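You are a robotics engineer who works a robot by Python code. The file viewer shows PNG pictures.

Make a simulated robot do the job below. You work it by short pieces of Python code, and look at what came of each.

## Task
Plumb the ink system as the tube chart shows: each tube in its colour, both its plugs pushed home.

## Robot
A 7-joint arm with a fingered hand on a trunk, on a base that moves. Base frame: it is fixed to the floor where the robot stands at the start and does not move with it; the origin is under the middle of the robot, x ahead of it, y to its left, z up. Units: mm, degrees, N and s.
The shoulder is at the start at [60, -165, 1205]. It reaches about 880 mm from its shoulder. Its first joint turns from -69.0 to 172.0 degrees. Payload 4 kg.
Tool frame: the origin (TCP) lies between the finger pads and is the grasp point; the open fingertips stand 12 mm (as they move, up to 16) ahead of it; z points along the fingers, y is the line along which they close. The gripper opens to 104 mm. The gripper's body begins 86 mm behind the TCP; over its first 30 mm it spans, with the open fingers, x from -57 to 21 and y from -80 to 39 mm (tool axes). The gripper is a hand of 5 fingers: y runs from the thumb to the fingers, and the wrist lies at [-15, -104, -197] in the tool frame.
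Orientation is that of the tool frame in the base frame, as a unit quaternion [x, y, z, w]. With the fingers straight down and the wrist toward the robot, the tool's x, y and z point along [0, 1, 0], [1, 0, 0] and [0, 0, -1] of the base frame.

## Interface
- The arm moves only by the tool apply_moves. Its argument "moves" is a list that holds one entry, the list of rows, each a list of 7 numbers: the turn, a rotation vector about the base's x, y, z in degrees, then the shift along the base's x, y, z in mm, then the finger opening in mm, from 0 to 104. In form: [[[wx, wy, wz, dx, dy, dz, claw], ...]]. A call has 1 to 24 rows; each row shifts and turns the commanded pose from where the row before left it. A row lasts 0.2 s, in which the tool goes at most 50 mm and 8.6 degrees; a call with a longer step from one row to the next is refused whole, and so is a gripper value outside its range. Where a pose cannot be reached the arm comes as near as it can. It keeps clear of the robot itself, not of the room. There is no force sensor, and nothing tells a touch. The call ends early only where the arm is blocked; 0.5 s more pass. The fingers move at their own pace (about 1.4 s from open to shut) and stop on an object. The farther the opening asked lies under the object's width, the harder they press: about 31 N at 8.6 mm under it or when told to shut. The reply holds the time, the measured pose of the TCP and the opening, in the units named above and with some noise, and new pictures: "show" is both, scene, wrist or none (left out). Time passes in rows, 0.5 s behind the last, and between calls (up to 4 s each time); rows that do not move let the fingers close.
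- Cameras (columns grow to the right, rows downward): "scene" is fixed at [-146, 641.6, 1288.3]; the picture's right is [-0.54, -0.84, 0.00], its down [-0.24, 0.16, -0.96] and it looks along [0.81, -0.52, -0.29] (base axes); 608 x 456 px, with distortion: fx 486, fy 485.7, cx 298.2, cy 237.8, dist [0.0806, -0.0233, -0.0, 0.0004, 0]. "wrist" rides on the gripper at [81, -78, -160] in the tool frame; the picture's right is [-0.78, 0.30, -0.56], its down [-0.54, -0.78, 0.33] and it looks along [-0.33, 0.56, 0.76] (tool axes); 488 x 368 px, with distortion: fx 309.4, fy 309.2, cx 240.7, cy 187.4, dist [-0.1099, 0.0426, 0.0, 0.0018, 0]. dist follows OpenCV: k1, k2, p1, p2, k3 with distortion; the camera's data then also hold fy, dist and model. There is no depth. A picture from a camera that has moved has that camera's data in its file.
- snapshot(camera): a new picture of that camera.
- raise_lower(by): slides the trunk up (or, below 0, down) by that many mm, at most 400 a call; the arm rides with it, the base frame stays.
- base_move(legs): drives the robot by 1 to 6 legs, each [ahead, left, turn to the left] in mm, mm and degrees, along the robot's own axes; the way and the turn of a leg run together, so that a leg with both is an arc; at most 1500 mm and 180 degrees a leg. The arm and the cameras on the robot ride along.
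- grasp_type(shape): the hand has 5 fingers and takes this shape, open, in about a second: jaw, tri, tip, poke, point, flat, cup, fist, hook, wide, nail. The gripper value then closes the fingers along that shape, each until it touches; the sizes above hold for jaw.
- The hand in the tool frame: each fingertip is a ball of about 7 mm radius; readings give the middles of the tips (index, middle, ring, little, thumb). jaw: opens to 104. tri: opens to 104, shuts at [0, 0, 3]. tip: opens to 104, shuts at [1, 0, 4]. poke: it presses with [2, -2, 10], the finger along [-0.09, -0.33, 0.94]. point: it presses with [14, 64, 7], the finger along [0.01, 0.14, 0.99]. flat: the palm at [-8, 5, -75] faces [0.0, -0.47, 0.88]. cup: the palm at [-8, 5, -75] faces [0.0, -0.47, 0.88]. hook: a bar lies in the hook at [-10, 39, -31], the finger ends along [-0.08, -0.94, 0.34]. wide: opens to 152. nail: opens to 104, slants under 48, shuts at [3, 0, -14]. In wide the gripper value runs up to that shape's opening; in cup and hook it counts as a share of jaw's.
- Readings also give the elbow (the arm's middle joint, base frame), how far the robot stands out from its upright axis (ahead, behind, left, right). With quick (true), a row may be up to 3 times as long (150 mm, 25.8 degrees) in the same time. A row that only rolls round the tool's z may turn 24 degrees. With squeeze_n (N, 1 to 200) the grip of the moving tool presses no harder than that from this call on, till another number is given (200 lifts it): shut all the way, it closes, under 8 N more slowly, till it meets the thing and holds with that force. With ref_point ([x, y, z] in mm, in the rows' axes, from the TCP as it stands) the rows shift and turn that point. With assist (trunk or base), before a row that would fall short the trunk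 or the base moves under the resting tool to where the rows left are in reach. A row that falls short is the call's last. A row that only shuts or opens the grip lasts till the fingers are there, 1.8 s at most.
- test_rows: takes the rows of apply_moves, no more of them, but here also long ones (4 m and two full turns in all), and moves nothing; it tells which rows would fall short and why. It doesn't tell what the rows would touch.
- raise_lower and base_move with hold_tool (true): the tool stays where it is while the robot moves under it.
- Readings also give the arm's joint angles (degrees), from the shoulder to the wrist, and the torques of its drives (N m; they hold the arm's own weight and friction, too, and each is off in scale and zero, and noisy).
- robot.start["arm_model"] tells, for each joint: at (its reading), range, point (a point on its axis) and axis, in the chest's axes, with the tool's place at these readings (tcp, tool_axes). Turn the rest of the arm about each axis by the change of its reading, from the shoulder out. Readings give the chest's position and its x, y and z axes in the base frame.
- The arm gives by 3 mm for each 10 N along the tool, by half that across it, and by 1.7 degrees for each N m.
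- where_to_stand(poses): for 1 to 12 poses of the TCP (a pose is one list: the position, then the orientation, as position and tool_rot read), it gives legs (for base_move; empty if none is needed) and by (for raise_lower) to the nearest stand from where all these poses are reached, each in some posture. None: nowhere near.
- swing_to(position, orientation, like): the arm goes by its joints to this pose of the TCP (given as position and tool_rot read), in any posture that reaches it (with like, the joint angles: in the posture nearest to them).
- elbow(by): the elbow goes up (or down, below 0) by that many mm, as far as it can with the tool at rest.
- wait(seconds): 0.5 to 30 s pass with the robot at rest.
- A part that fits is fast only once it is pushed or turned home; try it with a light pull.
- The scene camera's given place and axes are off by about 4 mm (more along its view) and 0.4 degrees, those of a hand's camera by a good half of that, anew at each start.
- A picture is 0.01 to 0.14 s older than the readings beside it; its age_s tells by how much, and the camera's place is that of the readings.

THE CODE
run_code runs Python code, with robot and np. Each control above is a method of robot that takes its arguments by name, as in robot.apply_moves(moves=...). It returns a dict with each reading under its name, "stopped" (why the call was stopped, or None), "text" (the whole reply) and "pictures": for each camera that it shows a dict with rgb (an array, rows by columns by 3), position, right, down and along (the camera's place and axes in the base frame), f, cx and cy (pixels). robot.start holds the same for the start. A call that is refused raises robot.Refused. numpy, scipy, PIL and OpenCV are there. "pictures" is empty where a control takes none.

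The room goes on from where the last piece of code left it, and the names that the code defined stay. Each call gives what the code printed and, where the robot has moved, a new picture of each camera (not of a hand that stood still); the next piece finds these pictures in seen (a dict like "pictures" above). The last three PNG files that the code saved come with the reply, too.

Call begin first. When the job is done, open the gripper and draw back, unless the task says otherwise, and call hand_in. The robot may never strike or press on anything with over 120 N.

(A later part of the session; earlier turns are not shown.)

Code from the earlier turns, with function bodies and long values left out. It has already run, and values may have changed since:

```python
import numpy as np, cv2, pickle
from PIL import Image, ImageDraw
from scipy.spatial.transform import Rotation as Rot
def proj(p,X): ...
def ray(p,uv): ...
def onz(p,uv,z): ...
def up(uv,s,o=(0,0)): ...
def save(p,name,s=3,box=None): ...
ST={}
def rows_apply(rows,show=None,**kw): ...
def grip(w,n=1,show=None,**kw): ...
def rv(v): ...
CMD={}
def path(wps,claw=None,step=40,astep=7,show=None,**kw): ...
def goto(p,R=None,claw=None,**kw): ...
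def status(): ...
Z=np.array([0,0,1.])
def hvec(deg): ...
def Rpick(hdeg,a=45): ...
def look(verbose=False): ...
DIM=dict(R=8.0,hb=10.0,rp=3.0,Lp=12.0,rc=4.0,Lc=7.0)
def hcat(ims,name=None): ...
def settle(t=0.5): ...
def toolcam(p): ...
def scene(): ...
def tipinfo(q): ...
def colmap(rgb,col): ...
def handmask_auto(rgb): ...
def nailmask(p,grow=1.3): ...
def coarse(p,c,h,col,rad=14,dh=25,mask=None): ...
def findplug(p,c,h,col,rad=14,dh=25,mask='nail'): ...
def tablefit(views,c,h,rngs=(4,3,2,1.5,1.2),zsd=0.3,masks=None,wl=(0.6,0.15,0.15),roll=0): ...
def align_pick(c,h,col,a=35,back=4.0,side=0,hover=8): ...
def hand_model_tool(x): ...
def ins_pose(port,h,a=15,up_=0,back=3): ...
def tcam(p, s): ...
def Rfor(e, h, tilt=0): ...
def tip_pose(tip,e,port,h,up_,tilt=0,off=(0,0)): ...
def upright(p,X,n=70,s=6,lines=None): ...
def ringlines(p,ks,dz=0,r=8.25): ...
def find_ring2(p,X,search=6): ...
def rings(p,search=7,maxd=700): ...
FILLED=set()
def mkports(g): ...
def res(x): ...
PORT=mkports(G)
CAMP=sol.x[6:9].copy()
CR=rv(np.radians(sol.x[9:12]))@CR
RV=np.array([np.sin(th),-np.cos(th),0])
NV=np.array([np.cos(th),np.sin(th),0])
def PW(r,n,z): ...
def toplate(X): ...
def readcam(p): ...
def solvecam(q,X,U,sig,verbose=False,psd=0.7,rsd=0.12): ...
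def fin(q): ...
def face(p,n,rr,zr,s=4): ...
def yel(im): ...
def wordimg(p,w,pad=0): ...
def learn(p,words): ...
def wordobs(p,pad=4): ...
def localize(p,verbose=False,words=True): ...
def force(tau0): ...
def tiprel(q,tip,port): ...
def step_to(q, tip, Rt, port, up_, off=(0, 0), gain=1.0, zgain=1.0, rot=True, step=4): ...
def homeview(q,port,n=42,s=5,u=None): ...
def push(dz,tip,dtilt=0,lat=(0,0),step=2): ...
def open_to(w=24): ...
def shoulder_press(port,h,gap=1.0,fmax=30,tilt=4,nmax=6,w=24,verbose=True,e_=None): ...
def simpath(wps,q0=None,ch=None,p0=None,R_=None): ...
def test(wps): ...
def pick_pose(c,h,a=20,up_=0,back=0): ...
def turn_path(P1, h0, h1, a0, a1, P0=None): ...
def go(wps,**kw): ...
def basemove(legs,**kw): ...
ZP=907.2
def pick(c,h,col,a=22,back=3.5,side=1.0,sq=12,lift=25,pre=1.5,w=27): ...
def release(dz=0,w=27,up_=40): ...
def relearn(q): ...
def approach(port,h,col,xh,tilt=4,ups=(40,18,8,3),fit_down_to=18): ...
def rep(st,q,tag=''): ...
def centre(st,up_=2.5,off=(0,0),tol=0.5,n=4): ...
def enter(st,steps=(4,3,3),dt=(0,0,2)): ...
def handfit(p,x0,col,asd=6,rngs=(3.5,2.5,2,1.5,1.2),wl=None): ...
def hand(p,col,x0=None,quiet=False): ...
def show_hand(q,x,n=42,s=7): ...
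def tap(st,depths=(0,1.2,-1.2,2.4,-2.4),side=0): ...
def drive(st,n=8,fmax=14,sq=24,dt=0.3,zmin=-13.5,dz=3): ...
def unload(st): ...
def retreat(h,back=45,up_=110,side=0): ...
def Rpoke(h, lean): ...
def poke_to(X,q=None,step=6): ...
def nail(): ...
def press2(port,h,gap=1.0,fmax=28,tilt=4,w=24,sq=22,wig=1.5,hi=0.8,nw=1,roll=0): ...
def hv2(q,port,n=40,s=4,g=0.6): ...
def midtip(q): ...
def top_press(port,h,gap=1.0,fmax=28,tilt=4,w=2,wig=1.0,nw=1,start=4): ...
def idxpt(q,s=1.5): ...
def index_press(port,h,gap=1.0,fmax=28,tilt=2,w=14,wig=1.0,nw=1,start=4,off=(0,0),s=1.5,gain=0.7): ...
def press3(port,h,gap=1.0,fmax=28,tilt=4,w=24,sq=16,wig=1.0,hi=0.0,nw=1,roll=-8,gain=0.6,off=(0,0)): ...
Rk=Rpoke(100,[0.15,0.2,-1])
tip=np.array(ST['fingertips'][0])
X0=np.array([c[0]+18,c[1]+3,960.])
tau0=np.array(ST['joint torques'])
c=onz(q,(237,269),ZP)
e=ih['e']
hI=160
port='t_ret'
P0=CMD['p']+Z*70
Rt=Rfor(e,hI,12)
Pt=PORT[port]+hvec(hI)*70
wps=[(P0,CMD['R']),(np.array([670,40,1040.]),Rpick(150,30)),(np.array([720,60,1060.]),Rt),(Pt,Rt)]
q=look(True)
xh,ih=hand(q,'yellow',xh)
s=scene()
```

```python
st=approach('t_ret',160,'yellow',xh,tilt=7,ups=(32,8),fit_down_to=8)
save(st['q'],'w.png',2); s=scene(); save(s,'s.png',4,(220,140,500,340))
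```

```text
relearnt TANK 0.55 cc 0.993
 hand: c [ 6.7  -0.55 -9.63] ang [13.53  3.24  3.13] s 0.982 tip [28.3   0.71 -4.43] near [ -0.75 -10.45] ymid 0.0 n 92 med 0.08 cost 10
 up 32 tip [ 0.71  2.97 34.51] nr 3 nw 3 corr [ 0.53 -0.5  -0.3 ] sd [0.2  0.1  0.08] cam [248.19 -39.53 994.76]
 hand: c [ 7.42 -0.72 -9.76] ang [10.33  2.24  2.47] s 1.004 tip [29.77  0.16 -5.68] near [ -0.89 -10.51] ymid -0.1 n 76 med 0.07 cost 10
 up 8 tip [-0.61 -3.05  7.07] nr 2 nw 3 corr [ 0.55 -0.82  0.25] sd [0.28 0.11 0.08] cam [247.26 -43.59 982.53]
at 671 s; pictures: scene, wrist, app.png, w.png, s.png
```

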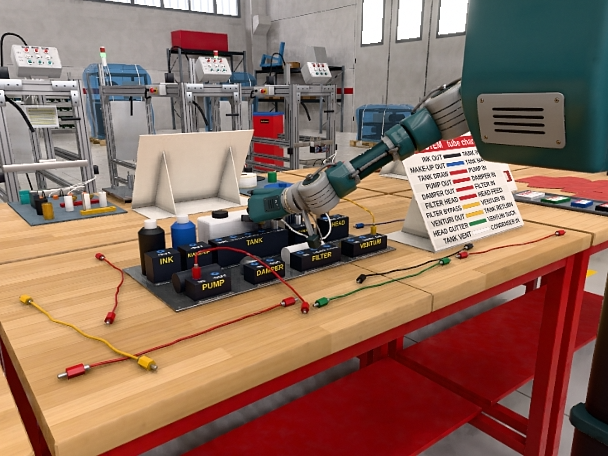

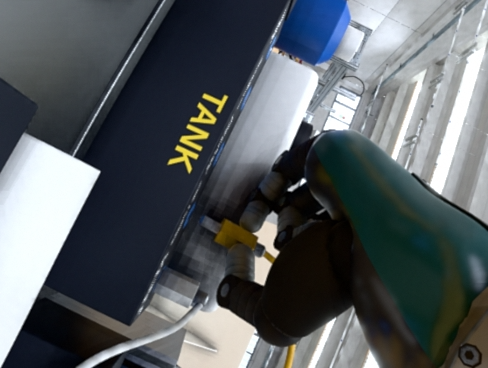

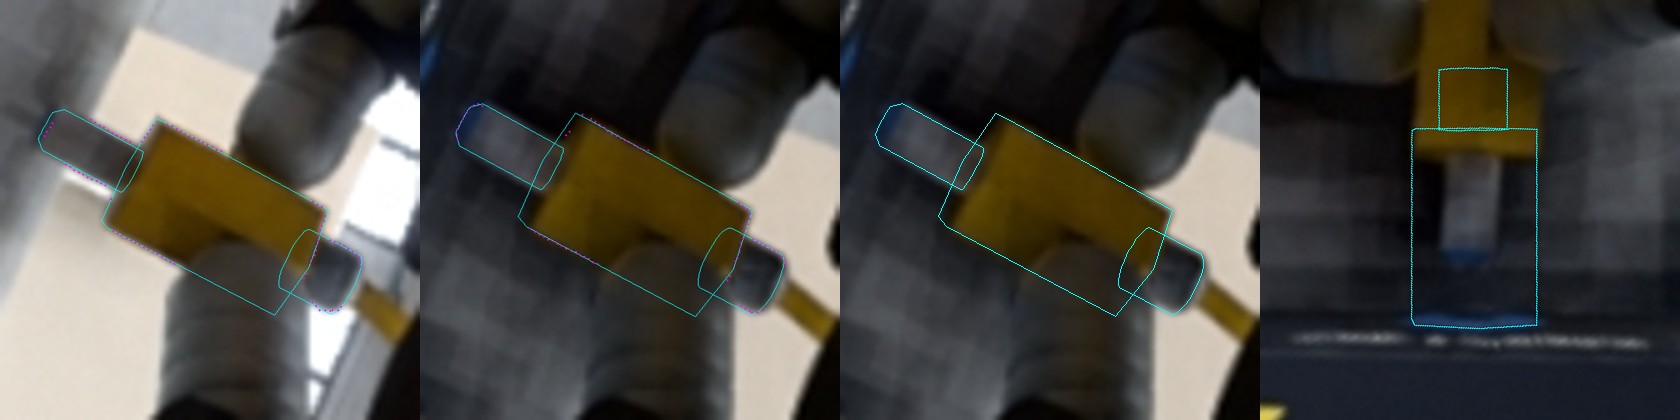

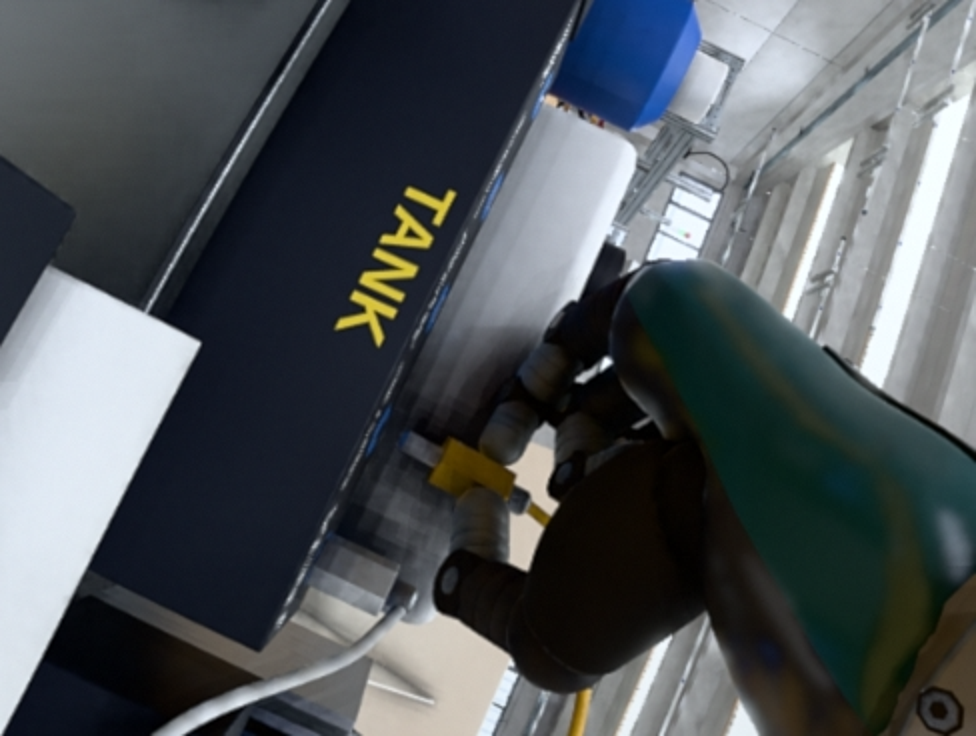

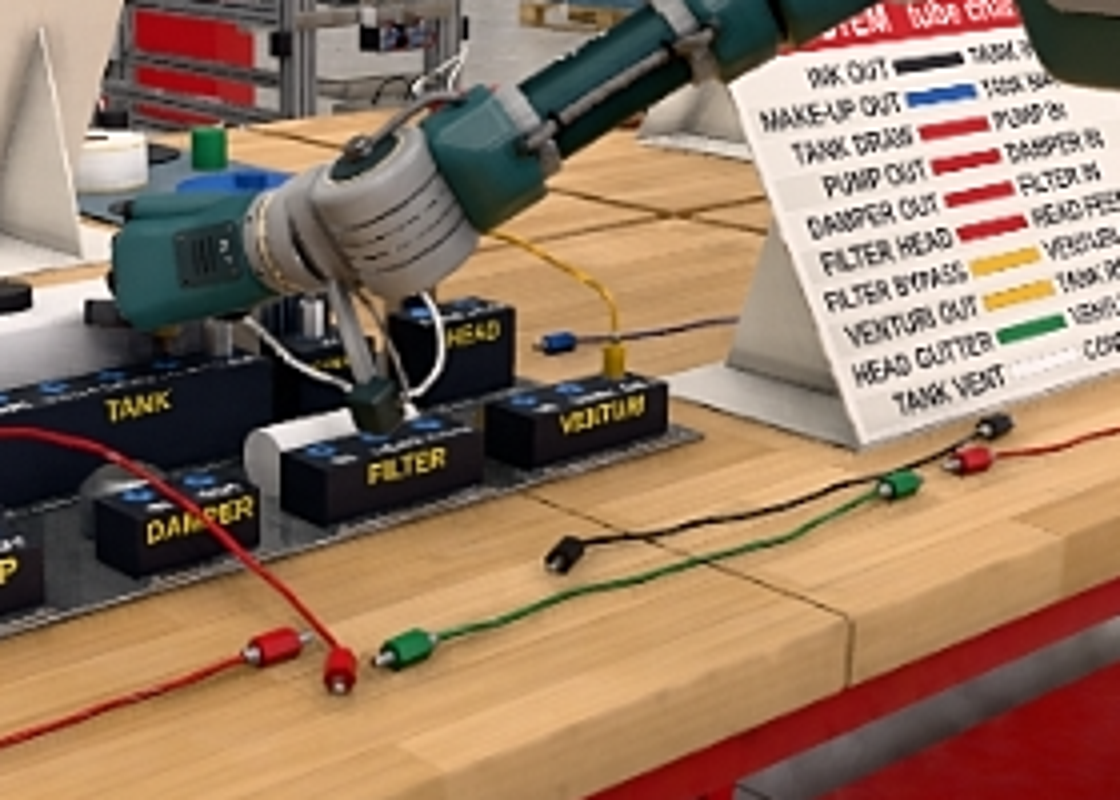

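```python
ok=tap(st);print(ok)
if ok: drive(st,dt=0)
```

```text
centre tip [1.25 0.38 2.4 ] F [-0. -0. -0.] nw 3 nr 0 cam z 978.8 dist 23.2
  centre tip [-1.53 -2.44  1.36] F [-0. -0. -0.] nw 3 nr 0 cam z 977.0 dist 24.0
  centre tip [-1.36 -2.08  3.44] F [-0. -0. -0.] nw 3 nr 0 cam z 978.9 dist 23.1
  centre tip [-1.54 -1.71  2.45] F [-0. -0. -0.] nw 3 nr 0 cam z 977.5 dist 23.1
  tap 0.0 tip [-1.45 -1.57  0.62] F [ 0.46 -0.69  5.27] nw 3 nr 0 cam z 975.0 dist 23.1
  centre tip [-0.96 -1.77  1.86] F [-0. -0. -0.] nw 3 nr 0 cam z 977.5 dist 23.1
  centre tip [-1.15 -1.36  1.97] F [-0. -0. -0.] nw 3 nr 0 cam z 977.9 dist 23.1
  centre tip [ 0.58 -1.47 -0.31] F [-0. -0. -0.] nw 3 nr 0 cam z 975.5 dist 22.8
  centre tip [0.45 2.44 3.18] F [-0. -0. -0.] nw 3 nr 0 cam z 979.4 dist 24.0
  tap 1.2 tip [-0.14  2.34  0.59] F [-0.98 -0.5   3.61] nw 3 nr 0 cam z 976.2 dist 23.9
  centre tip [0.28 2.1  2.89] F [-0. -0. -0.] nw 3 nr 0 cam z 979.7 dist 22.5
  centre tip [0.35 1.98 2.71] F [-0. -0. -0.] nw 3 nr 0 cam z 979.3 dist 22.5
  centre tip [1.07 1.32 3.18] F [-0. -0. -0.] nw 3 nr 0 cam z 979.4 dist 22.5
  centre tip [1.07 0.64 2.69] F [-0. -0. -0.] nw 3 nr 0 cam z 978.3 dist 23.5
  tap -1.2 tip [ 1.12  0.23 -0.62] F [-4.42 -0.87  6.6 ] nw 3 nr 0 cam z 974.7 dist 24.5
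  centre tip [ 0.52 -1.28  1.49] F [-0. -0. -0.] nw 3 nr 0 cam z 977.4 dist 22.8
  centre tip [ 0.08 -0.93  2.33] F [-0. -0. -0.] nw 3 nr 0 cam z 978.4 dist 22.7
  centre tip [-0.11 -0.49  2.56] F [-0. -0. -0.] nw 3 nr 0 cam z 978.6 dist 22.7
  centre tip [-0.33 -0.4   2.24] F [-0. -0. -0.] nw 3 nr 0 cam z 978.3 dist 22.7
  tap 2.4 tip [-1.07  0.03  0.94] F [-1.48 -0.7   5.82] nw 3 nr 0 cam z 975.9 dist 22.7
  centre tip [-1.06  0.05  1.56] F [-0. -0. -0.] nw 3 nr 0 cam z 977.6 dist 22.7
  centre tip [-0.48 -0.81  1.88] F [-0. -0. -0.] nw 3 nr 0 cam z 978.3 dist 21.4
  centre tip [-0.24 -1.01  2.2 ] F [-0. -0. -0.] nw 3 nr 0 cam z 978.6 dist 22.4
  centre tip [-0.17 -1.17  2.12] F [-0. -0. -0.] nw 3 nr 0 cam z 978.9 dist 22.4
  tap -2.4 tip [-0.45 -1.18  1.13] F [-1.52 -1.35  6.51] nw 3 nr 0 cam z 976.6 dist 22.4
False
at 703 s; pictures: scene, wrist, ent.png
```

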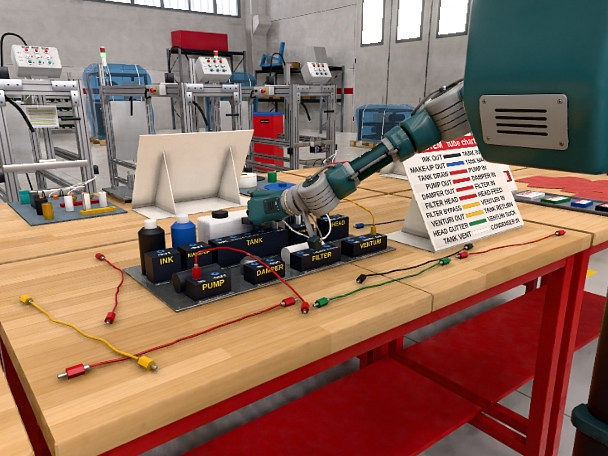

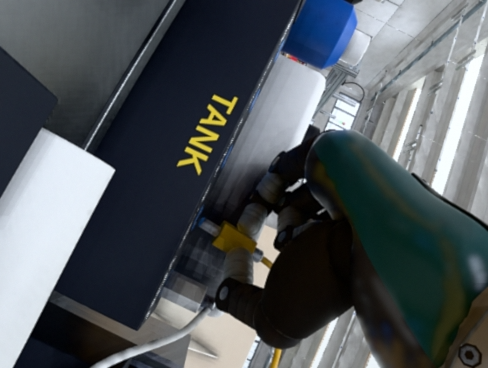

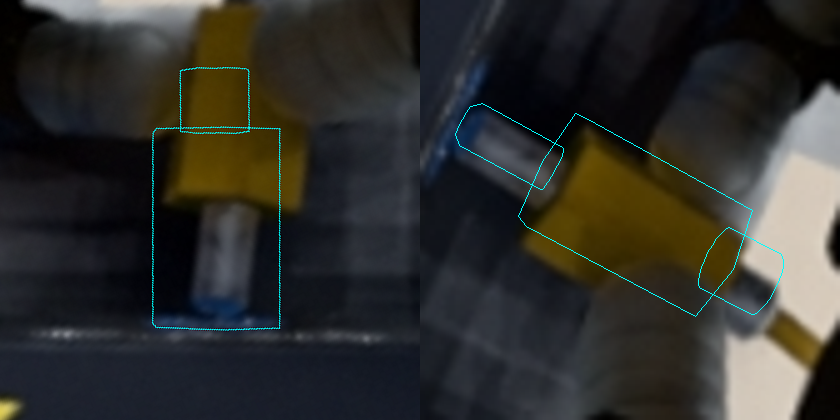

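```python
q=look(True);print(q['tips'],np.array(ST['joint torques']));status();print('CMD-TP',CMD['p']-q['TP'],st['off'])
q2=dict(q);q2['rgb']=np.clip(255*(q['rgb']/255.)**0.55,0,255).astype('u1');a=save(q2,'a.png',4,(170,90,360,340))
s=scene(); b=save(s,'s.png',12,(235,195,315,245))
tau0=np.array(ST['joint torques'])
goto(CMD['p']+Z*22,step=5);settle(0.5);q=look(True);print(q['tips'],force(tau0));status();print('CMD-TP',CMD['p']-q['TP'])
q2=dict(q);q2['rgb']=np.clip(255*(q['rgb']/255.)**0.55,0,255).astype('u1');c=save(q2,'c.png',4,(170,90,360,340))
hcat([a,c],'a.png')
xh,ih=hand(q,'yellow',st['xh']);show_hand(q,xh).save('c.png')
```

```text
rings [] words {'TANK': 3} corr [-0.06 -0.84 -1.57  0.   -0.01  0.01] res 0.08 sd [0.42 0.21 0.15]
[[  3.8   9.  -14.7]
 [ -9.3  -1.5 -59.1]
 [-25.4  -3.5 -65. ]
 [-37.6  -5.6 -70.7]
 [  2.5 -13.3 -13.3]] [29.59  2.15  9.75 -5.66 -1.66 -2.55 -0.11]
pos [890.8, 89.6, 994.9] err [-4.06  5.24 -1.21] [0.26 0.2  1.19] q [74.0, 8.7, -115.5, 65.5, -12.8, -39.7, 37.2] open 8.2 base [157.1, 21.4, -0.3] chest [158.6, 22.0, 1353.7]
CMD-TP [ 4.12 -4.41  2.77] [-3.57 -0.28 -0.77]
rings ['t_ink', 't_mu', 't_draw', 't_ret'] words {'TANK': 3} corr [ 0.53 -1.17 -0.08  0.09  0.04  0.01] res 0.14 sd [0.2  0.09 0.09]
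[[  3.   10.4 -13.8]
 [ -9.3  -1.5 -59.1]
 [-24.5  -2.8 -66.5]
 [-37.6  -5.6 -70.7]
 [  2.1 -13.1 -15.5]] [ 9.96 -2.92  5.73]
pos [897.2, 85.8, 1018.2] err [2.34 1.44 0.09] [ 0.38 -0.15 -0.09] q [76.7, 9.8, -114.7, 68.4, -9.3, -41.4, 34.6] open 8.5 base [157.2, 21.4, -0.3] chest [161.3, 22.2, 1354.2]
CMD-TP [-2.87 -0.28 -0.01]
 hand: c [  6.74  -2.04 -10.37] ang [ 2.18  1.71 -4.03] s 0.977 tip [28.84 -1.38 -9.53] near [ -2.14 -10.5 ] ymid -1.3 n 78 med 0.04 cost 7
at 705 s; pictures: scene, wrist, s.png, a.png, c.png
```

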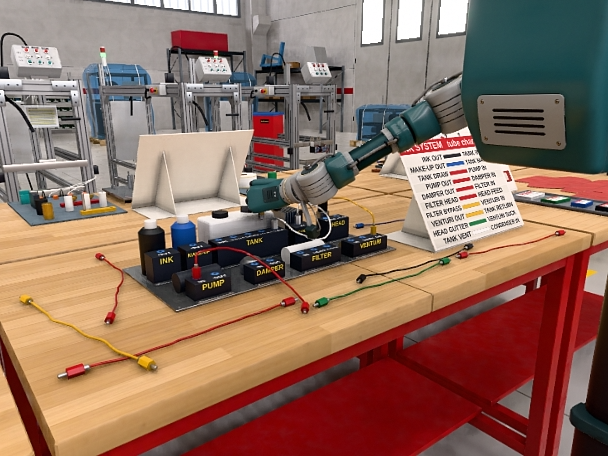

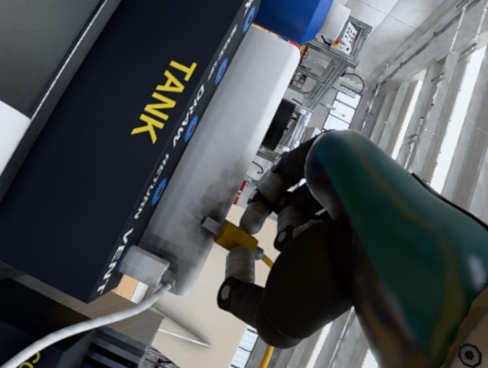

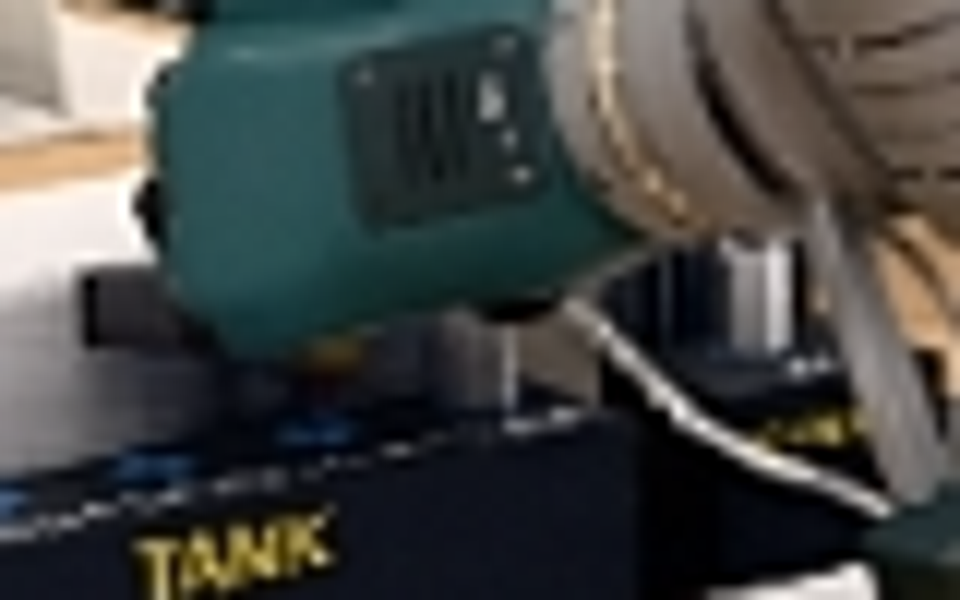

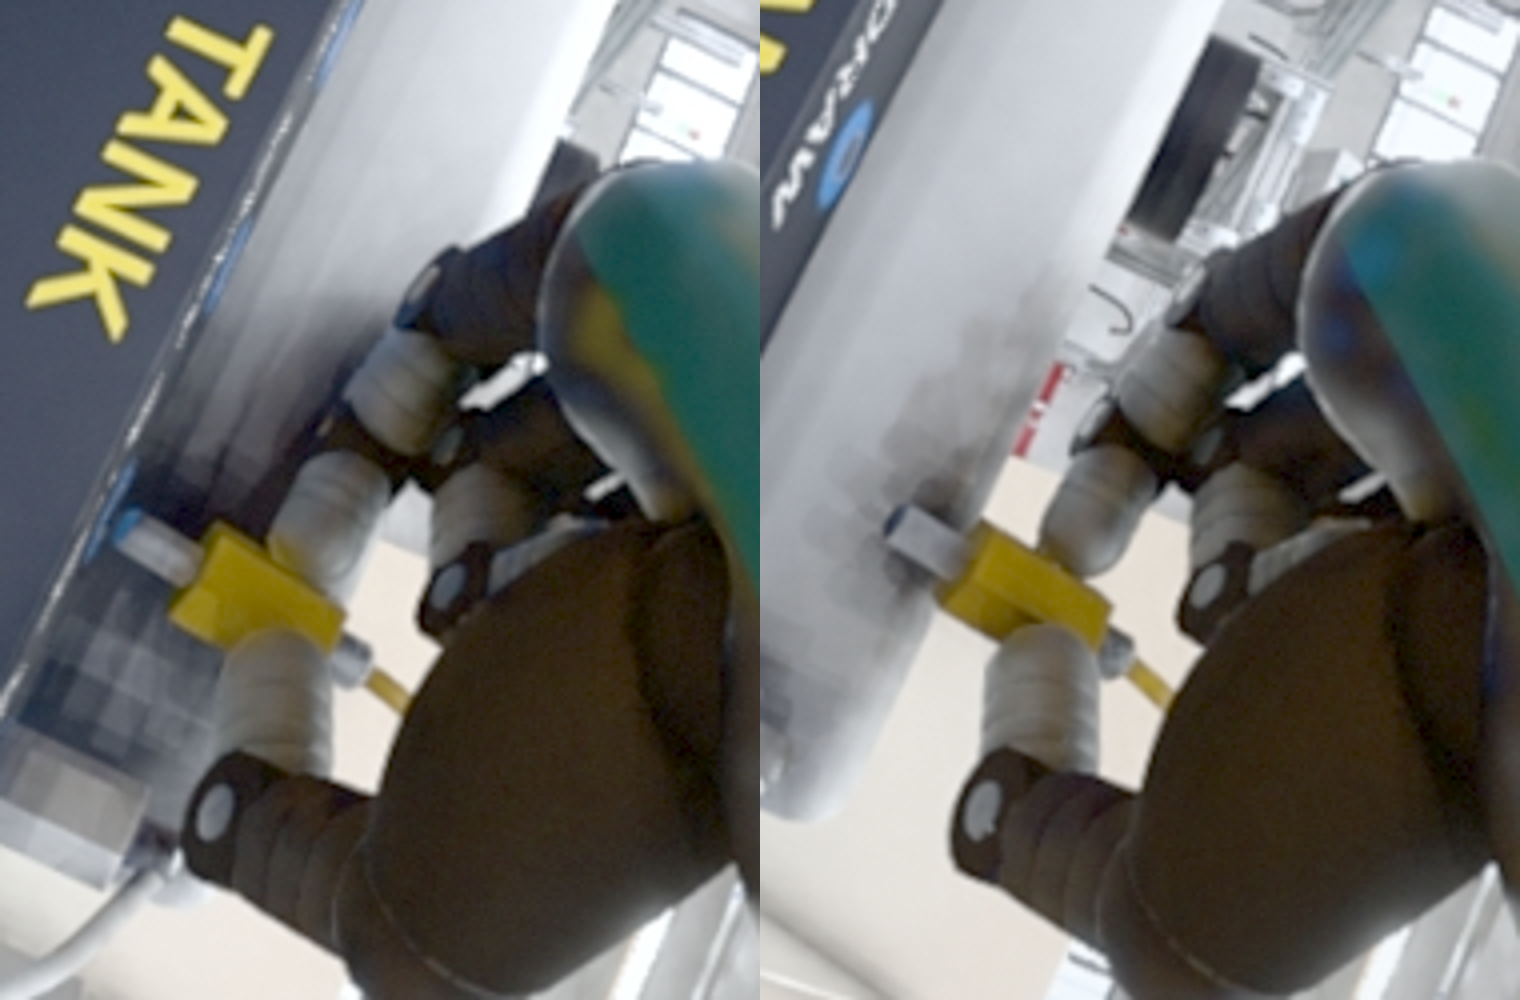

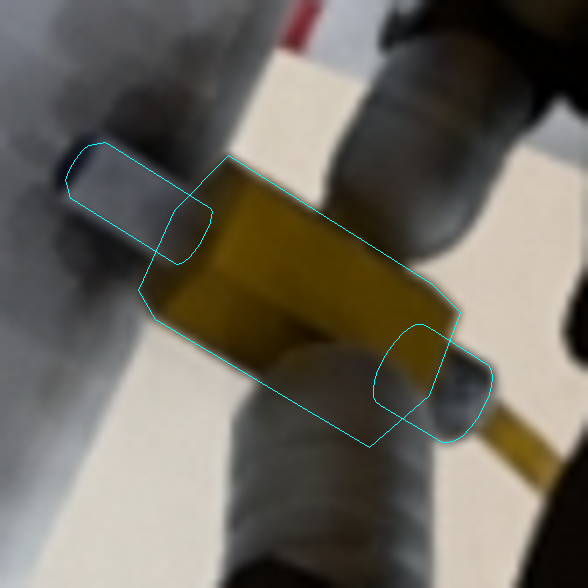

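```python
qa=q
goto(CMD['p']+hvec(160)*30+Z*25,step=10);settle(0.5);qb=look(True)
t=toolcam(qa)
def onx(t,uv,x):
    d=ray(t,uv)[0];return t['position']+d*(x-t['position'][0])/d[0]
for nm,uv in (('PIP',up((1188-760,298),4,(170,90))),('DIP',up((1098-760,425),4,(170,90))),('midDIP',up((1208-760,592),4,(170,90))),('midPIP',up((1208-760,440),4,(170,90))),('thIP',up((985-760,808),4,(170,90)))):
    print(nm,[onx(t,uv,x).round(1) for x in ((9,11,13) if nm in('PIP','DIP','thIP') else (-4,-2,0))])
def platetop(p,z,rr,nr,s=4):
    r=np.arange(rr[0],rr[1],1/s);n=np.arange(nr[1],nr[0],-1/s);Rr,Nn=np.meshgrid(r,n)
    uv=proj(p,PW(Rr.ravel(),Nn.ravel(),np.full(Rr.size,z))).astype('f4').reshape(len(n),len(r),2)
    I=Image.fromarray(cv2.remap(np.ascontiguousarray(p['rgb']),uv[...,0],uv[...,1],cv2.INTER_CUBIC));d=ImageDraw.Draw(I,'RGBA')
    for v in np.arange(np.ceil(nr[0]/10)*10,nr[1],10): d.line([(0,(nr[1]-v)*s),(I.width,(nr[1]-v)*s)],fill=(0,255,255,60));d.text((2,(nr[1]-v)*s),str(int(v)),fill=(255,0,0,255))
    for v in np.arange(np.ceil(rr[0]/20)*20,rr[1],20): d.text(((v-rr[0])*s,2),str(int(v)),fill=(255,0,0,255))
    return I
platetop(qb,965.3,(100,320),(100,190),5).save('a.png');save(qb,'w.png',2)
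s=scene(); save(s,'s.png',10,(190,170,320,250))
xh,ih=hand(qb,'yellow',xh)
```

```text
rings ['t_ink', 't_mu', 't_draw', 't_ret'] words {'TANK': 3} corr [ 0.45 -0.72 -0.12 -0.01 -0.    0.01] res 0.07 sd [0.23 0.09 0.09]
PIP [array([  9. ,  42.9, -34. ]), array([ 11. ,  39.6, -37.4]), array([ 13. ,  36.3, -40.9])]
DIP [array([  9. ,  24.7, -19.5]), array([ 11. ,  21.9, -23.4]), array([ 13. ,  19.1, -27.3])]
midDIP [array([ -4. ,  -1.7, -39.1]), array([ -2. ,  -3.4, -41.9]), array([  0. ,  -5.2, -44.7])]
midPIP [array([ -4. ,  26.6, -29.5]), array([ -2. ,  24.1, -32.6]), array([  0. ,  21.7, -35.6])]
thIP [array([  9. , -35.7, -23.9]), array([ 11. , -36.8, -27.7]), array([ 13. , -37.9, -31.4])]
 hand: c [ 7.09 -1.46 -9.89] ang [ 8.63  6.32 -2.95] s 0.986 tip [29.03  1.   -6.56] near [ -1.88 -10.46] ymid -1.5 n 109 med 0.07 cost 13
at 707 s; pictures: scene, wrist, a.png, w.png, s.png
```

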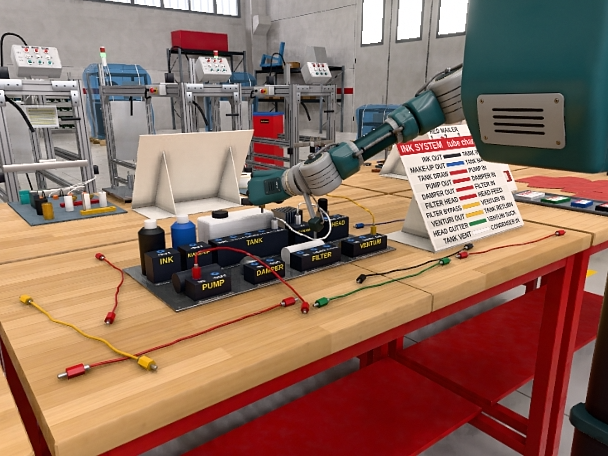

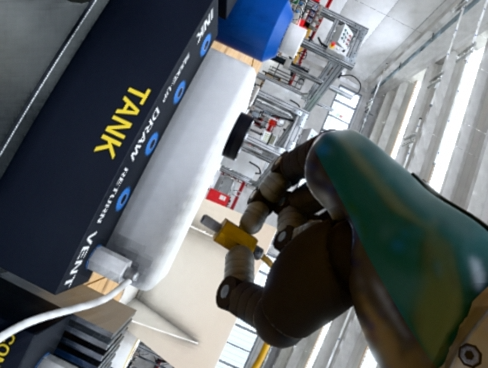

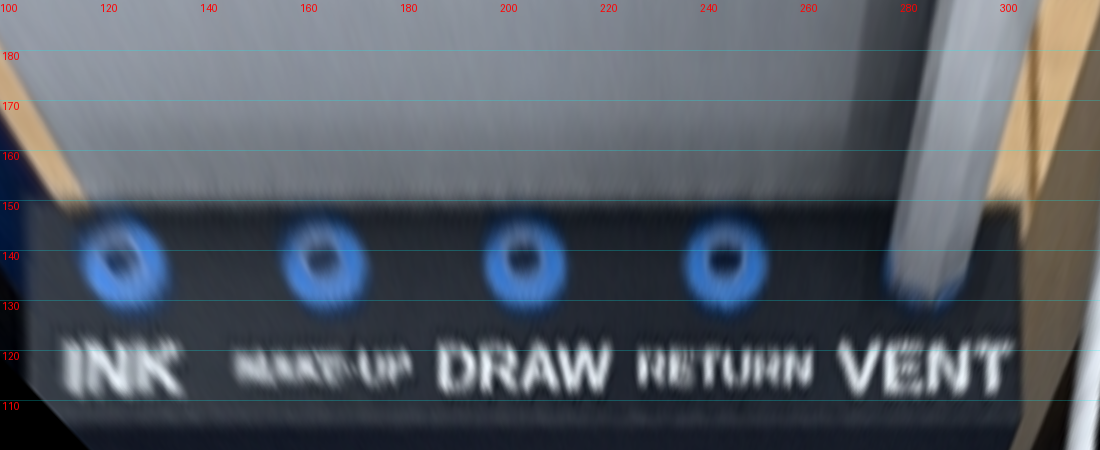

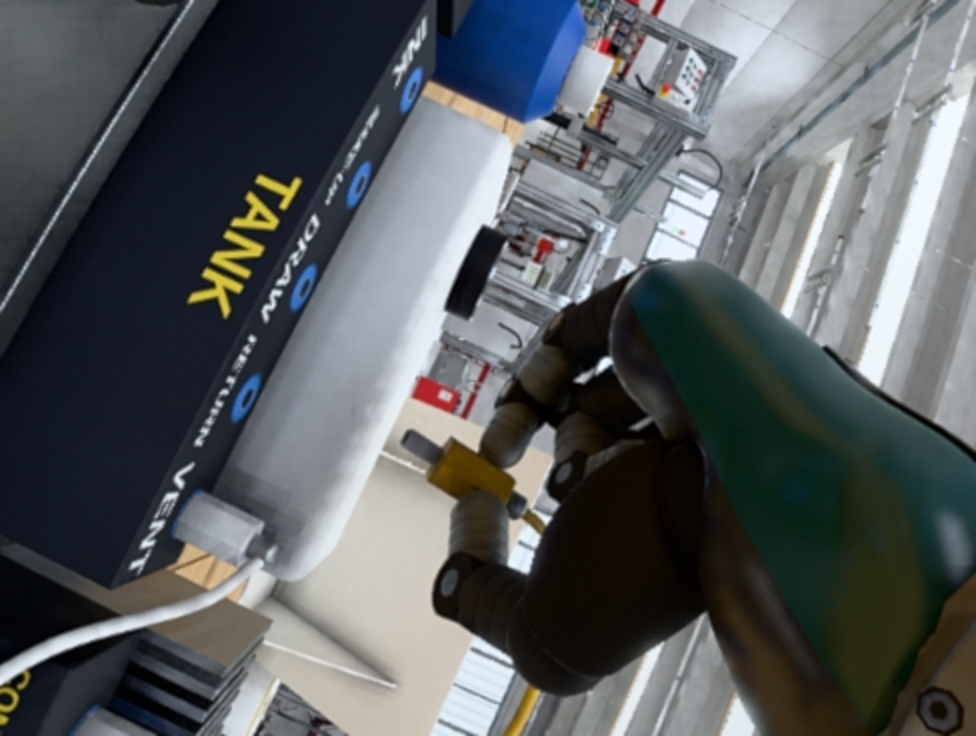

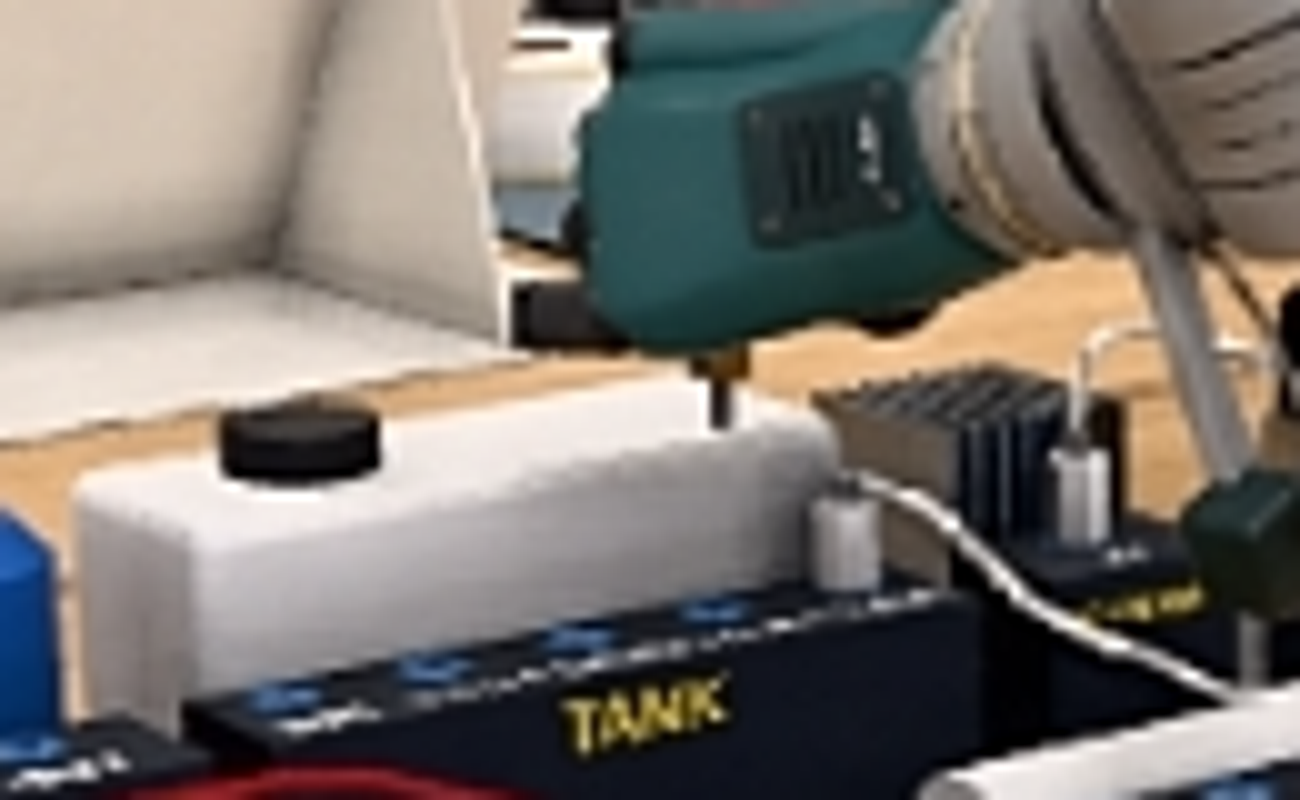

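```python
print('cam proj',proj(s,qb['position']),[proj(s,qb['position']-k*qb['along']) for k in (6,12,18)])
save(s,'s.png',16,(300,205,335,240))
src='''
BOX={'PUMP':(-22,62,-30,12,941.4),'DAMPER':(113,197,-30,12,941.4),'FILTER':(238,362,-30,12,941.4),'VENTURI':(398,522,-30,12,941.4),
 'fcyl':(240,360,12,52,950),'pcyl':(-22,62,12,50,948),'dcyl':(133,177,12,56,945),
 'INK':(-37,7,107,149,965.3),'MU':(38,82,107,149,965.3),'TANKB':(103,307,107,149,965.3),'CONDB':(336,380,107,149,965.3),'HEADB':(433,517,107,149,965.3),
 'tank':(115,297,149.3,215,1002),'fins':(330,386,149.3,210,1000),'noz':(460,490,149.3,180,1025),'inkb':(-40,10,152,205,1020),'mub':(35,85,152,205,1020),'table':(-500,1500,-260,900,900.3)}
def clear(P_,R_,yi=11,yt=-12,plug=None,skip=None,top=4):
    dy=yi-11;dt=yt+12
    S={'itip':([3,yi,-14],7.3),'iDIP':([4,23+dy,-22],7.5),'iPIP':([5,38+dy*0.7,-39],8.5),'mPIP':([-10,25,-31],8.5),'mDIP':([-10,-1,-39],8),'ttip':([3,yt,-15],7.3),'tmid':([3,-25+dt,-19],7.8),'tIP':([2,-37+dt,-24],9),'cam':(CAMP-CR[2]*12,16)}
    if plug is not None:
        c,e,u=hand_model_tool(plug);S['ptop']=(c-e*10,7.5);S['fer']=(c-e*17,4)
    o=[]
    for k,(x,r) in S.items():
        X=toplate(P_+R_@np.array(x,float))
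        for b,(r0,r1,n0,n1,z) in BOX.items():
            d=np.array([max(r0-X[0],0,X[0]-r1),max(n0-X[1],0,X[1]-n1),max(X[2]-z,0)]);o.append((round(float(np.linalg.norm(d)-r),1),k,b))
        for p in FILLED:
            if p==skip: continue
            Q=toplate(PORT[p]);rr=np.hypot(*(X-Q)[:2])
            d=min(np.hypot(max(rr-7.5,0),max(X[2]-Q[2]-22.3,0)),np.hypot(max(rr-4,0),max(X[2]-Q[2]-30,0)));o.append((round(float(d-r),1),k,p))
    return sorted(o)[:top]
def inscheck(port,xh,hs=(150,155,160,165,170),tilts=(1,4),up_=-8):
    c,e,u=hand_model_tool(xh);tip=c+e*22.6
    for h in hs:
        for t in tilts:
            P_,R_=tip_pose(tip,e,port,h,up_,t);print(h,t,'cam',toplate(P_+R_@CAMP).round(),clear(P_,R_,plug=xh))
'''
open('lib33.py','w').write(src);exec(src)
inscheck('t_ret',xh,hs=(146,150,155,160,165,170))
```

```text
cam proj [[309.43 222.98]] [array([[311.55, 223.51]]), array([[313.69, 224.05]]), array([[315.84, 224.59]])]
146 1 cam [208. -36. 941.] [(-2.1, 'iDIP', 'tank'), (-0.6, 'itip', 'tank'), (-0.3, 'mPIP', 'tank'), (0.6, 'iPIP', 'tank')]
146 4 cam [207. -36. 949.] [(-3.1, 'iDIP', 'tank'), (-1.9, 'mPIP', 'tank'), (-1.7, 'itip', 'tank'), (-0.4, 'iPIP', 'tank')]
150 1 cam [220. -38. 941.] [(-0.2, 'iDIP', 'tank'), (0.2, 'itip', 'tank'), (2.0, 'mPIP', 'tank'), (4.0, 'iPIP', 'tank')]
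150 4 cam [219. -39. 949.] [(-1.3, 'iDIP', 'tank'), (-0.9, 'itip', 'tank'), (0.3, 'mPIP', 'tank'), (2.9, 'iPIP', 'tank')]
155 1 cam [235. -40. 941.] [(1.3, 'itip', 'tank'), (2.1, 'iDIP', 'tank'), (4.5, 'ptop', 'tank'), (5.0, 'mPIP', 'tank')]
155 4 cam [235. -40. 949.] [(0.1, 'itip', 'tank'), (1.0, 'iDIP', 'tank'), (3.0, 'ptop', 'tank'), (3.1, 'mPIP', 'tank')]
160 1 cam [251. -40. 941.] [(2.4, 'itip', 'tank'), (4.5, 'iDIP', 'tank'), (4.5, 'ptop', 'tank'), (5.5, 'cam', 'FILTER')]
160 4 cam [250. -40. 949.] [(1.2, 'itip', 'tank'), (2.9, 'ptop', 'tank'), (3.3, 'iDIP', 'tank'), (6.0, 'fer', 'tank')]
165 1 cam [266. -39. 941.] [(3.6, 'itip', 'tank'), (4.1, 'cam', 'FILTER'), (4.4, 'ptop', 'tank'), (6.9, 'iDIP', 'tank')]
165 4 cam [266. -39. 949.] [(2.3, 'itip', 'tank'), (2.8, 'ptop', 'tank'), (5.6, 'iDIP', 'tank'), (5.7, 'cam', 'FILTER')]
170 1 cam [281. -36. 941.] [(1.3, 'cam', 'FILTER'), (4.4, 'ptop', 'tank'), (4.7, 'itip', 'tank'), (7.2, 'tIP', 't_vent')]
170 4 cam [281. -37. 949.] [(2.8, 'ptop', 'tank'), (3.1, 'cam', 'FILTER'), (3.4, 'itip', 'tank'), (5.7, 'tIP', 't_vent')]
at 707 s; pictures: s.png
```

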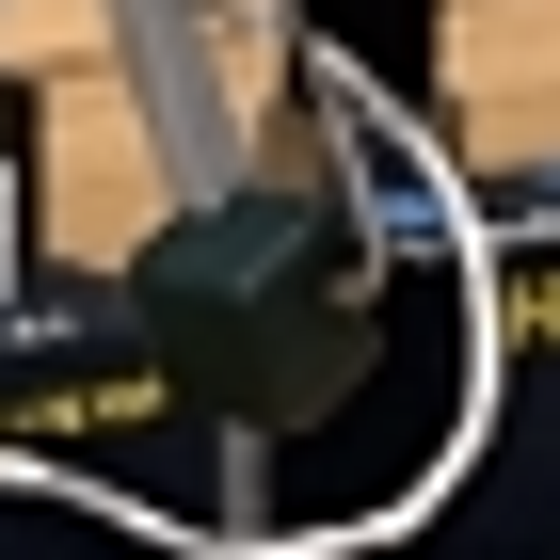

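```python
src=open('lib33.py').read().replace("CAMP-CR[2]*12,16","CAMP-CR[2]*18,18");open('lib33.py','w').write(src);exec(src)
src='''
def approach(port,h,col,xh,tilt=4,ups=(32,8),fit_down_to=8,back=(5,1.5)):
    st=dict(port=port,h=h,col=col,tilt=tilt,ims=[]);c,e,u=hand_model_tool(xh);tip=c+e*(DIM['hb']+DIM['Lp'])*(xh[6] if len(xh)>6 else 1);offs=[]
    q=look();dR=Rot.from_matrix(CMD['R']@q['TR'].T).as_rotvec();off=CMD['p']-q['TP']
    for i,u_ in enumerate(ups):
        P_,R_=tip_pose(tip,e,port,h,u_,tilt,off=-NV[:2]*back[min(i,len(back)-1)])
        goto(P_+off,rv(dR)@R_,step=10 if u_>10 else 5,astep=3);settle(0.5);q=look()
        if i==0: relearn(q);q=localize(q)
        good=q['nr']+q['nw']>=2
        if u_>=fit_down_to:
            x2,info=hand(q,col,xh);st['ims'].append(info['ims'][0].resize((420,420)))
            if info['n']>=65 and info['med']<0.22: xh=x2;tip,e=info['tip'],info['e']
        offs.append((CMD['p']-q['TP'],1.0 if good else 0.3));w=np.array([o[1] for o in offs])*0.6**np.arange(len(offs))[::-1]
        off=(np.array([o[0] for o in offs])*w[:,None]).sum(0)/w.sum()
        dR=0.5*dR+0.5*Rot.from_matrix(CMD['R']@q['TR'].T).as_rotvec()
        ew=q['TR']@e
        print(' up',u_,'tip',tiprel(q,tip,port),'lean r,n',np.degrees([-ew@RV,-ew@NV]).round(1),'nr',q['nr'],'nw',q['nw'],'corr',q.get('corr',np.zeros(6))[:3],'cam',toplate(q['position']))
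    st.update(q=q,xh=xh,tip=tip,e=e,off=off,dR=dR,tau0=np.array(ST['joint torques']),off0=CMD['p']-q['TP'])
    print(' clear',clear(q['TP']-Z*(tiprel(q,tip,port)[2]+6)-RV*tiprel(q,tip,port)[0]-NV*tiprel(q,tip,port)[1],q['TR'],plug=xh))
    st['ims']+=[hv2(q,port,42,5)];hcat(st['ims'],'app.png')
    return st
def centre(st,up_=2.5,off=(0,0),tol=0.5,n=4):
    q=st['q'];tip=st['tip'];port=st['port']
    for i in range(n):
        d=tiprel(q,tip,port)-[off[0],off[1],up_]
        if np.hypot(d[0],d[1])<tol and abs(d[2])<1.3: break
        g=0.9 if i==0 else 0.6
        goto(CMD['p']-g*(RV*d[0]+NV*d[1])-Z*d[2]*g,step=4);settle(0.5);q=look();st['tau0']=np.array(ST['joint torques']);rep(st,q,'centre')
        dev=CMD['p']-q['TP']-st['off0']
        if np.linalg.norm(dev)>4: st['q']=q;raise RuntimeError('hand held off by %s'%dev)
    st['q']=q;return q
'''
open('lib34.py','w').write(src);exec(src)
st=approach('t_ret',160,'yellow',xh,tilt=2)
save(st['q'],'w.png',2)
```

```text
hand: c [  6.97  -1.72 -10.06] ang [ 6.61  4.92 -2.44] s 0.983 tip [29.01  0.19 -7.51] near [ -2.04 -10.49] ymid -1.5 n 84 med 0.05 cost 9
 up 32 tip [-0.24 -5.07 33.89] lean r,n [0.3 4.3] nr 3 nw 3 corr [0.3  1.23 0.94] cam [250.25 -43.94 984.98]
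 hand: c [ 6.97 -1.91 -9.9 ] ang [10.14  5.69  1.25] s 1.002 tip [29.21  0.34 -5.93] near [ -2.28 -10.56] ymid -1.5 n 72 med 0.13 cost 17
 up 8 tip [ 0.8  -0.76  7.25] lean r,n [ 0.1 -1.5] nr 0 nw 3 corr [ 0.34 -0.27  0.21] cam [251.21 -40.33 951.64]
 clear [(3.4, 'itip', 'tank'), (5.5, 'iDIP', 'tank'), (5.9, 'ptop', 'tank'), (9.0, 'cam', 'FILTER')]
at 710 s; pictures: scene, wrist, app.png, w.png
```

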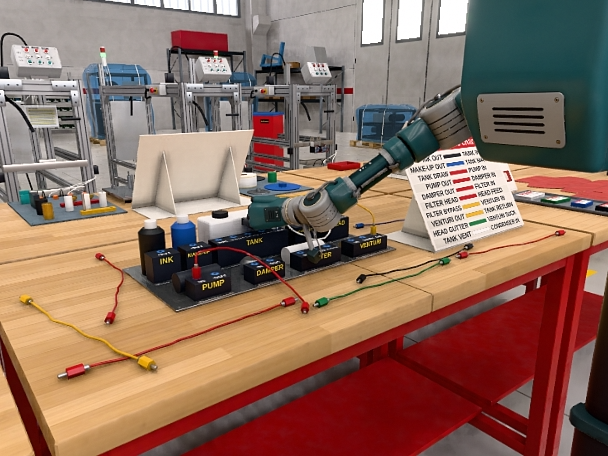

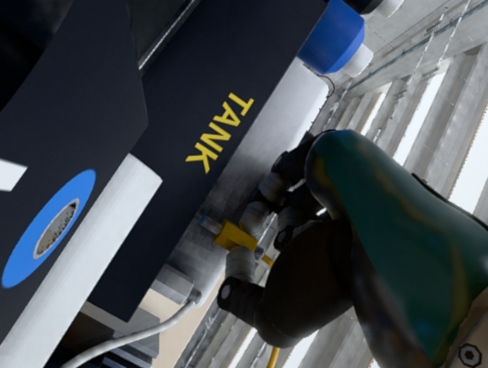

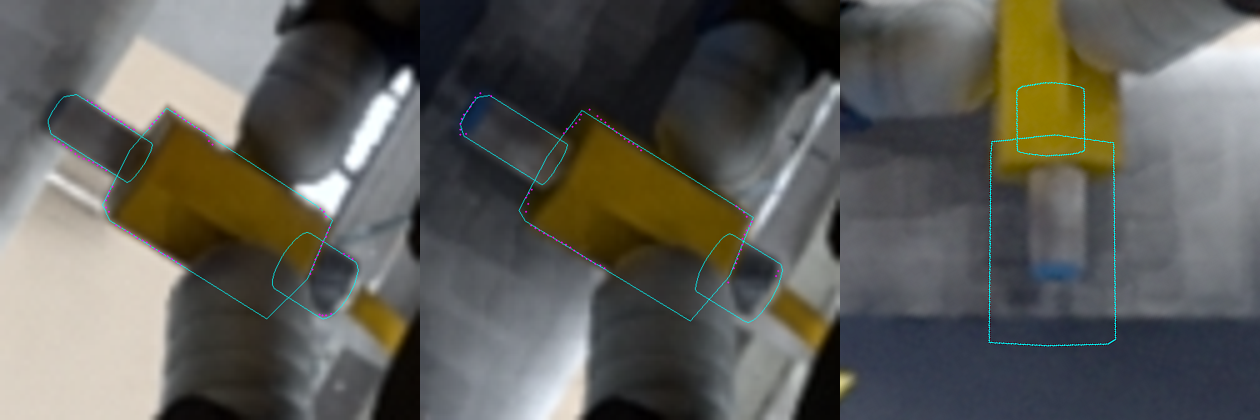

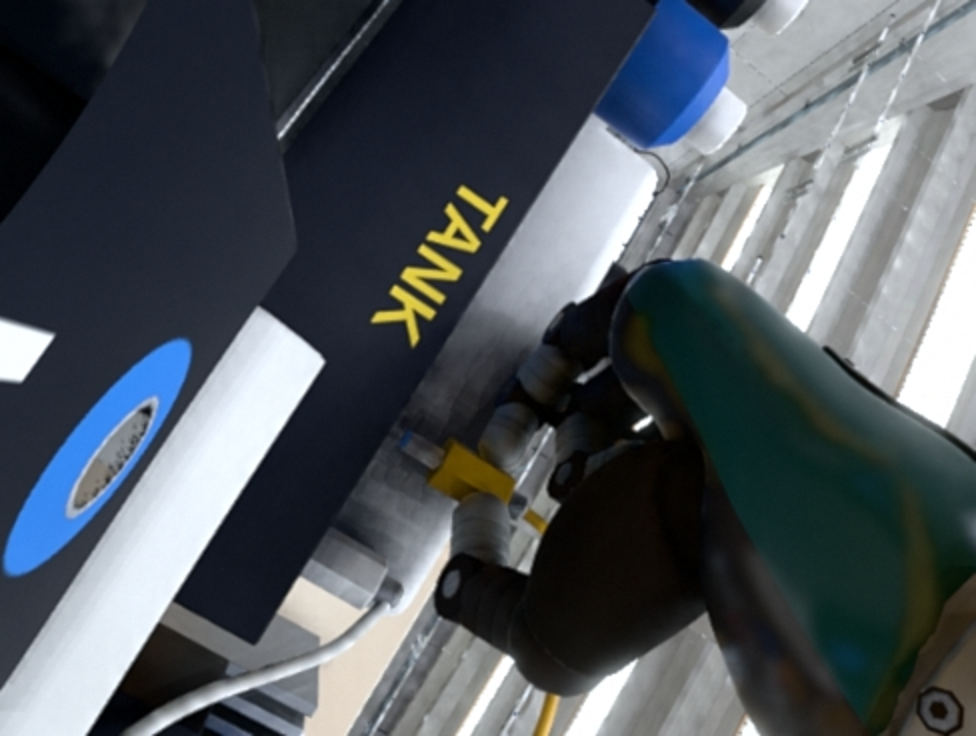

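```python
st['tip']=np.array([29.1,0.27,-6.7])
ok=tap(st);print(ok)
if ok: drive(st,dt=0.3,fmax=12)
```

```text
centre tip [-0.45 -0.3   2.59] F [-0. -0. -0.] nw 3 nr 0 cam z 946.7 dist 24.9
  centre tip [-0.22 -0.24  2.62] F [-0. -0. -0.] nw 3 nr 0 cam z 946.8 dist 24.9
  tap 0.0 tip [ 0.18 -0.53 -1.17] F [-0.41  0.42  5.05] nw 3 nr 0 cam z 942.2 dist 23.8
  centre tip [0.4  0.65 1.39] F [-0. -0. -0.] nw 3 nr 0 cam z 945.1 dist 23.7
  centre tip [-0.12  1.14  2.05] F [-0. -0. -0.] nw 3 nr 0 cam z 945.8 dist 23.7
  tap 1.2 tip [-0.52  1.   -2.29] F [-1.1  -0.59  2.15] nw 3 nr 0 cam z 941.3 dist 23.7
True
  push tip [-1.6   2.44 -4.65] F [0.42 1.48 2.13] nw 0 nr 0 cam z 939.3 dist 22.8
  push tip [-0.6   0.97 -6.47] F [0.71 0.96 2.64] nw 0 nr 0 cam z 938.4 dist 23.1
  push tip [-1.88  2.81 -6.77] F [0.72 1.81 8.77] nw 0 nr 0 cam z 937.8 dist 23.2
  push tip [-2.45  0.17 -8.75] F [-1.27  1.19 12.13] nw 0 nr 0 cam z 937.8 dist 23.6
at 723 s; pictures: scene, wrist, ent.png, drv.png
```

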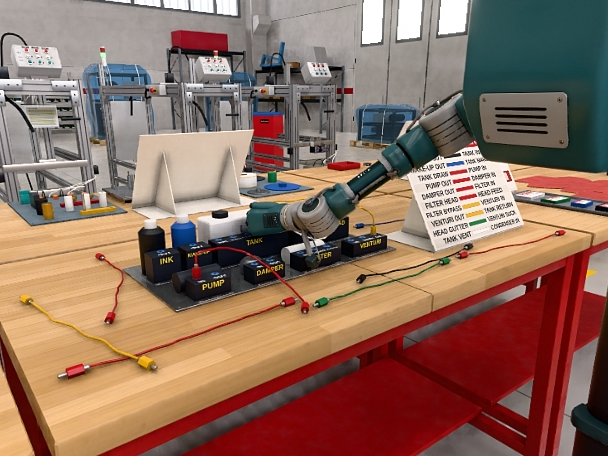

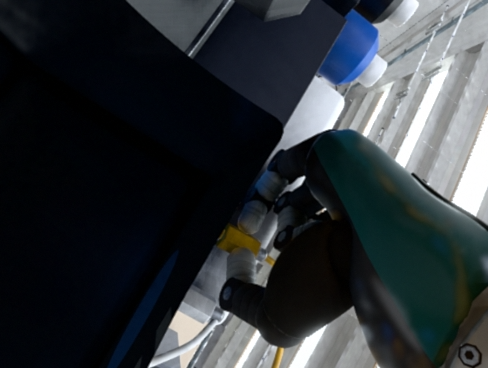

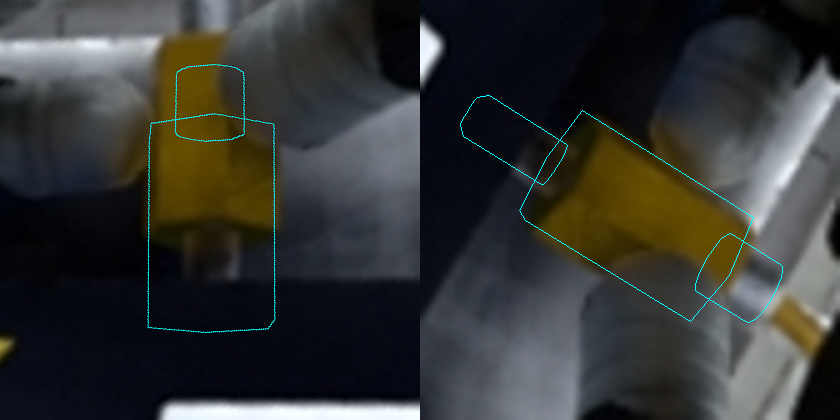

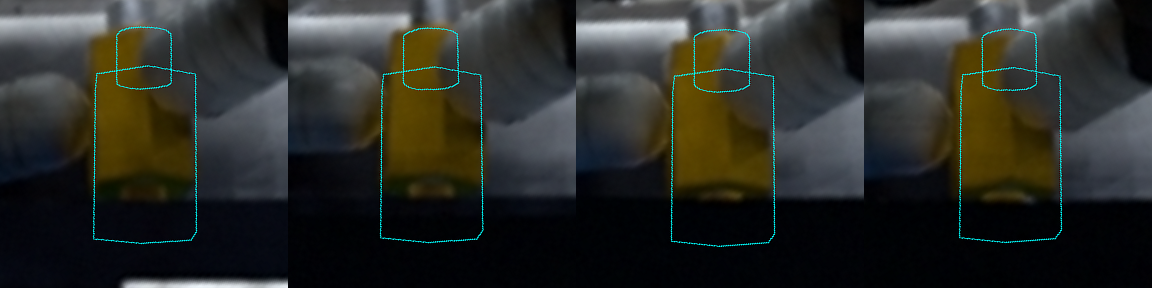

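```python
src='''
def letgo(st,back=40,up_=35,w=19):
    F=force(st['tau0']);goto(CMD['p']+Z*max(0,F[2]*0.6),step=4);A=hvec(st['h'])
    rows=[[0]*6+[10],[0]*6+[14],[0,0,0,*(A*1.0),17],[0,0,0,*(A*1.5),w],[0]*6+[w]];rows_apply(rows);CMD['p']=CMD['p']+A*2.5
    path([(CMD['p']+A*14+Z*2,CMD['R']),(CMD['p']+A*back+Z*up_,CMD['R'])],step=6);settle(0.5);q=look()
    hcat([hv2(q,st['port'],45,6)],'hv.png');return q
'''
open('lib35.py','w').write(src);exec(src)
q=letgo(st);save(q,'w.png',2)
s=scene(); save(s,'s.png',5,(200,150,420,290))
```

```text
at 729 s; pictures: scene, wrist, hv.png, w.png, s.png
```

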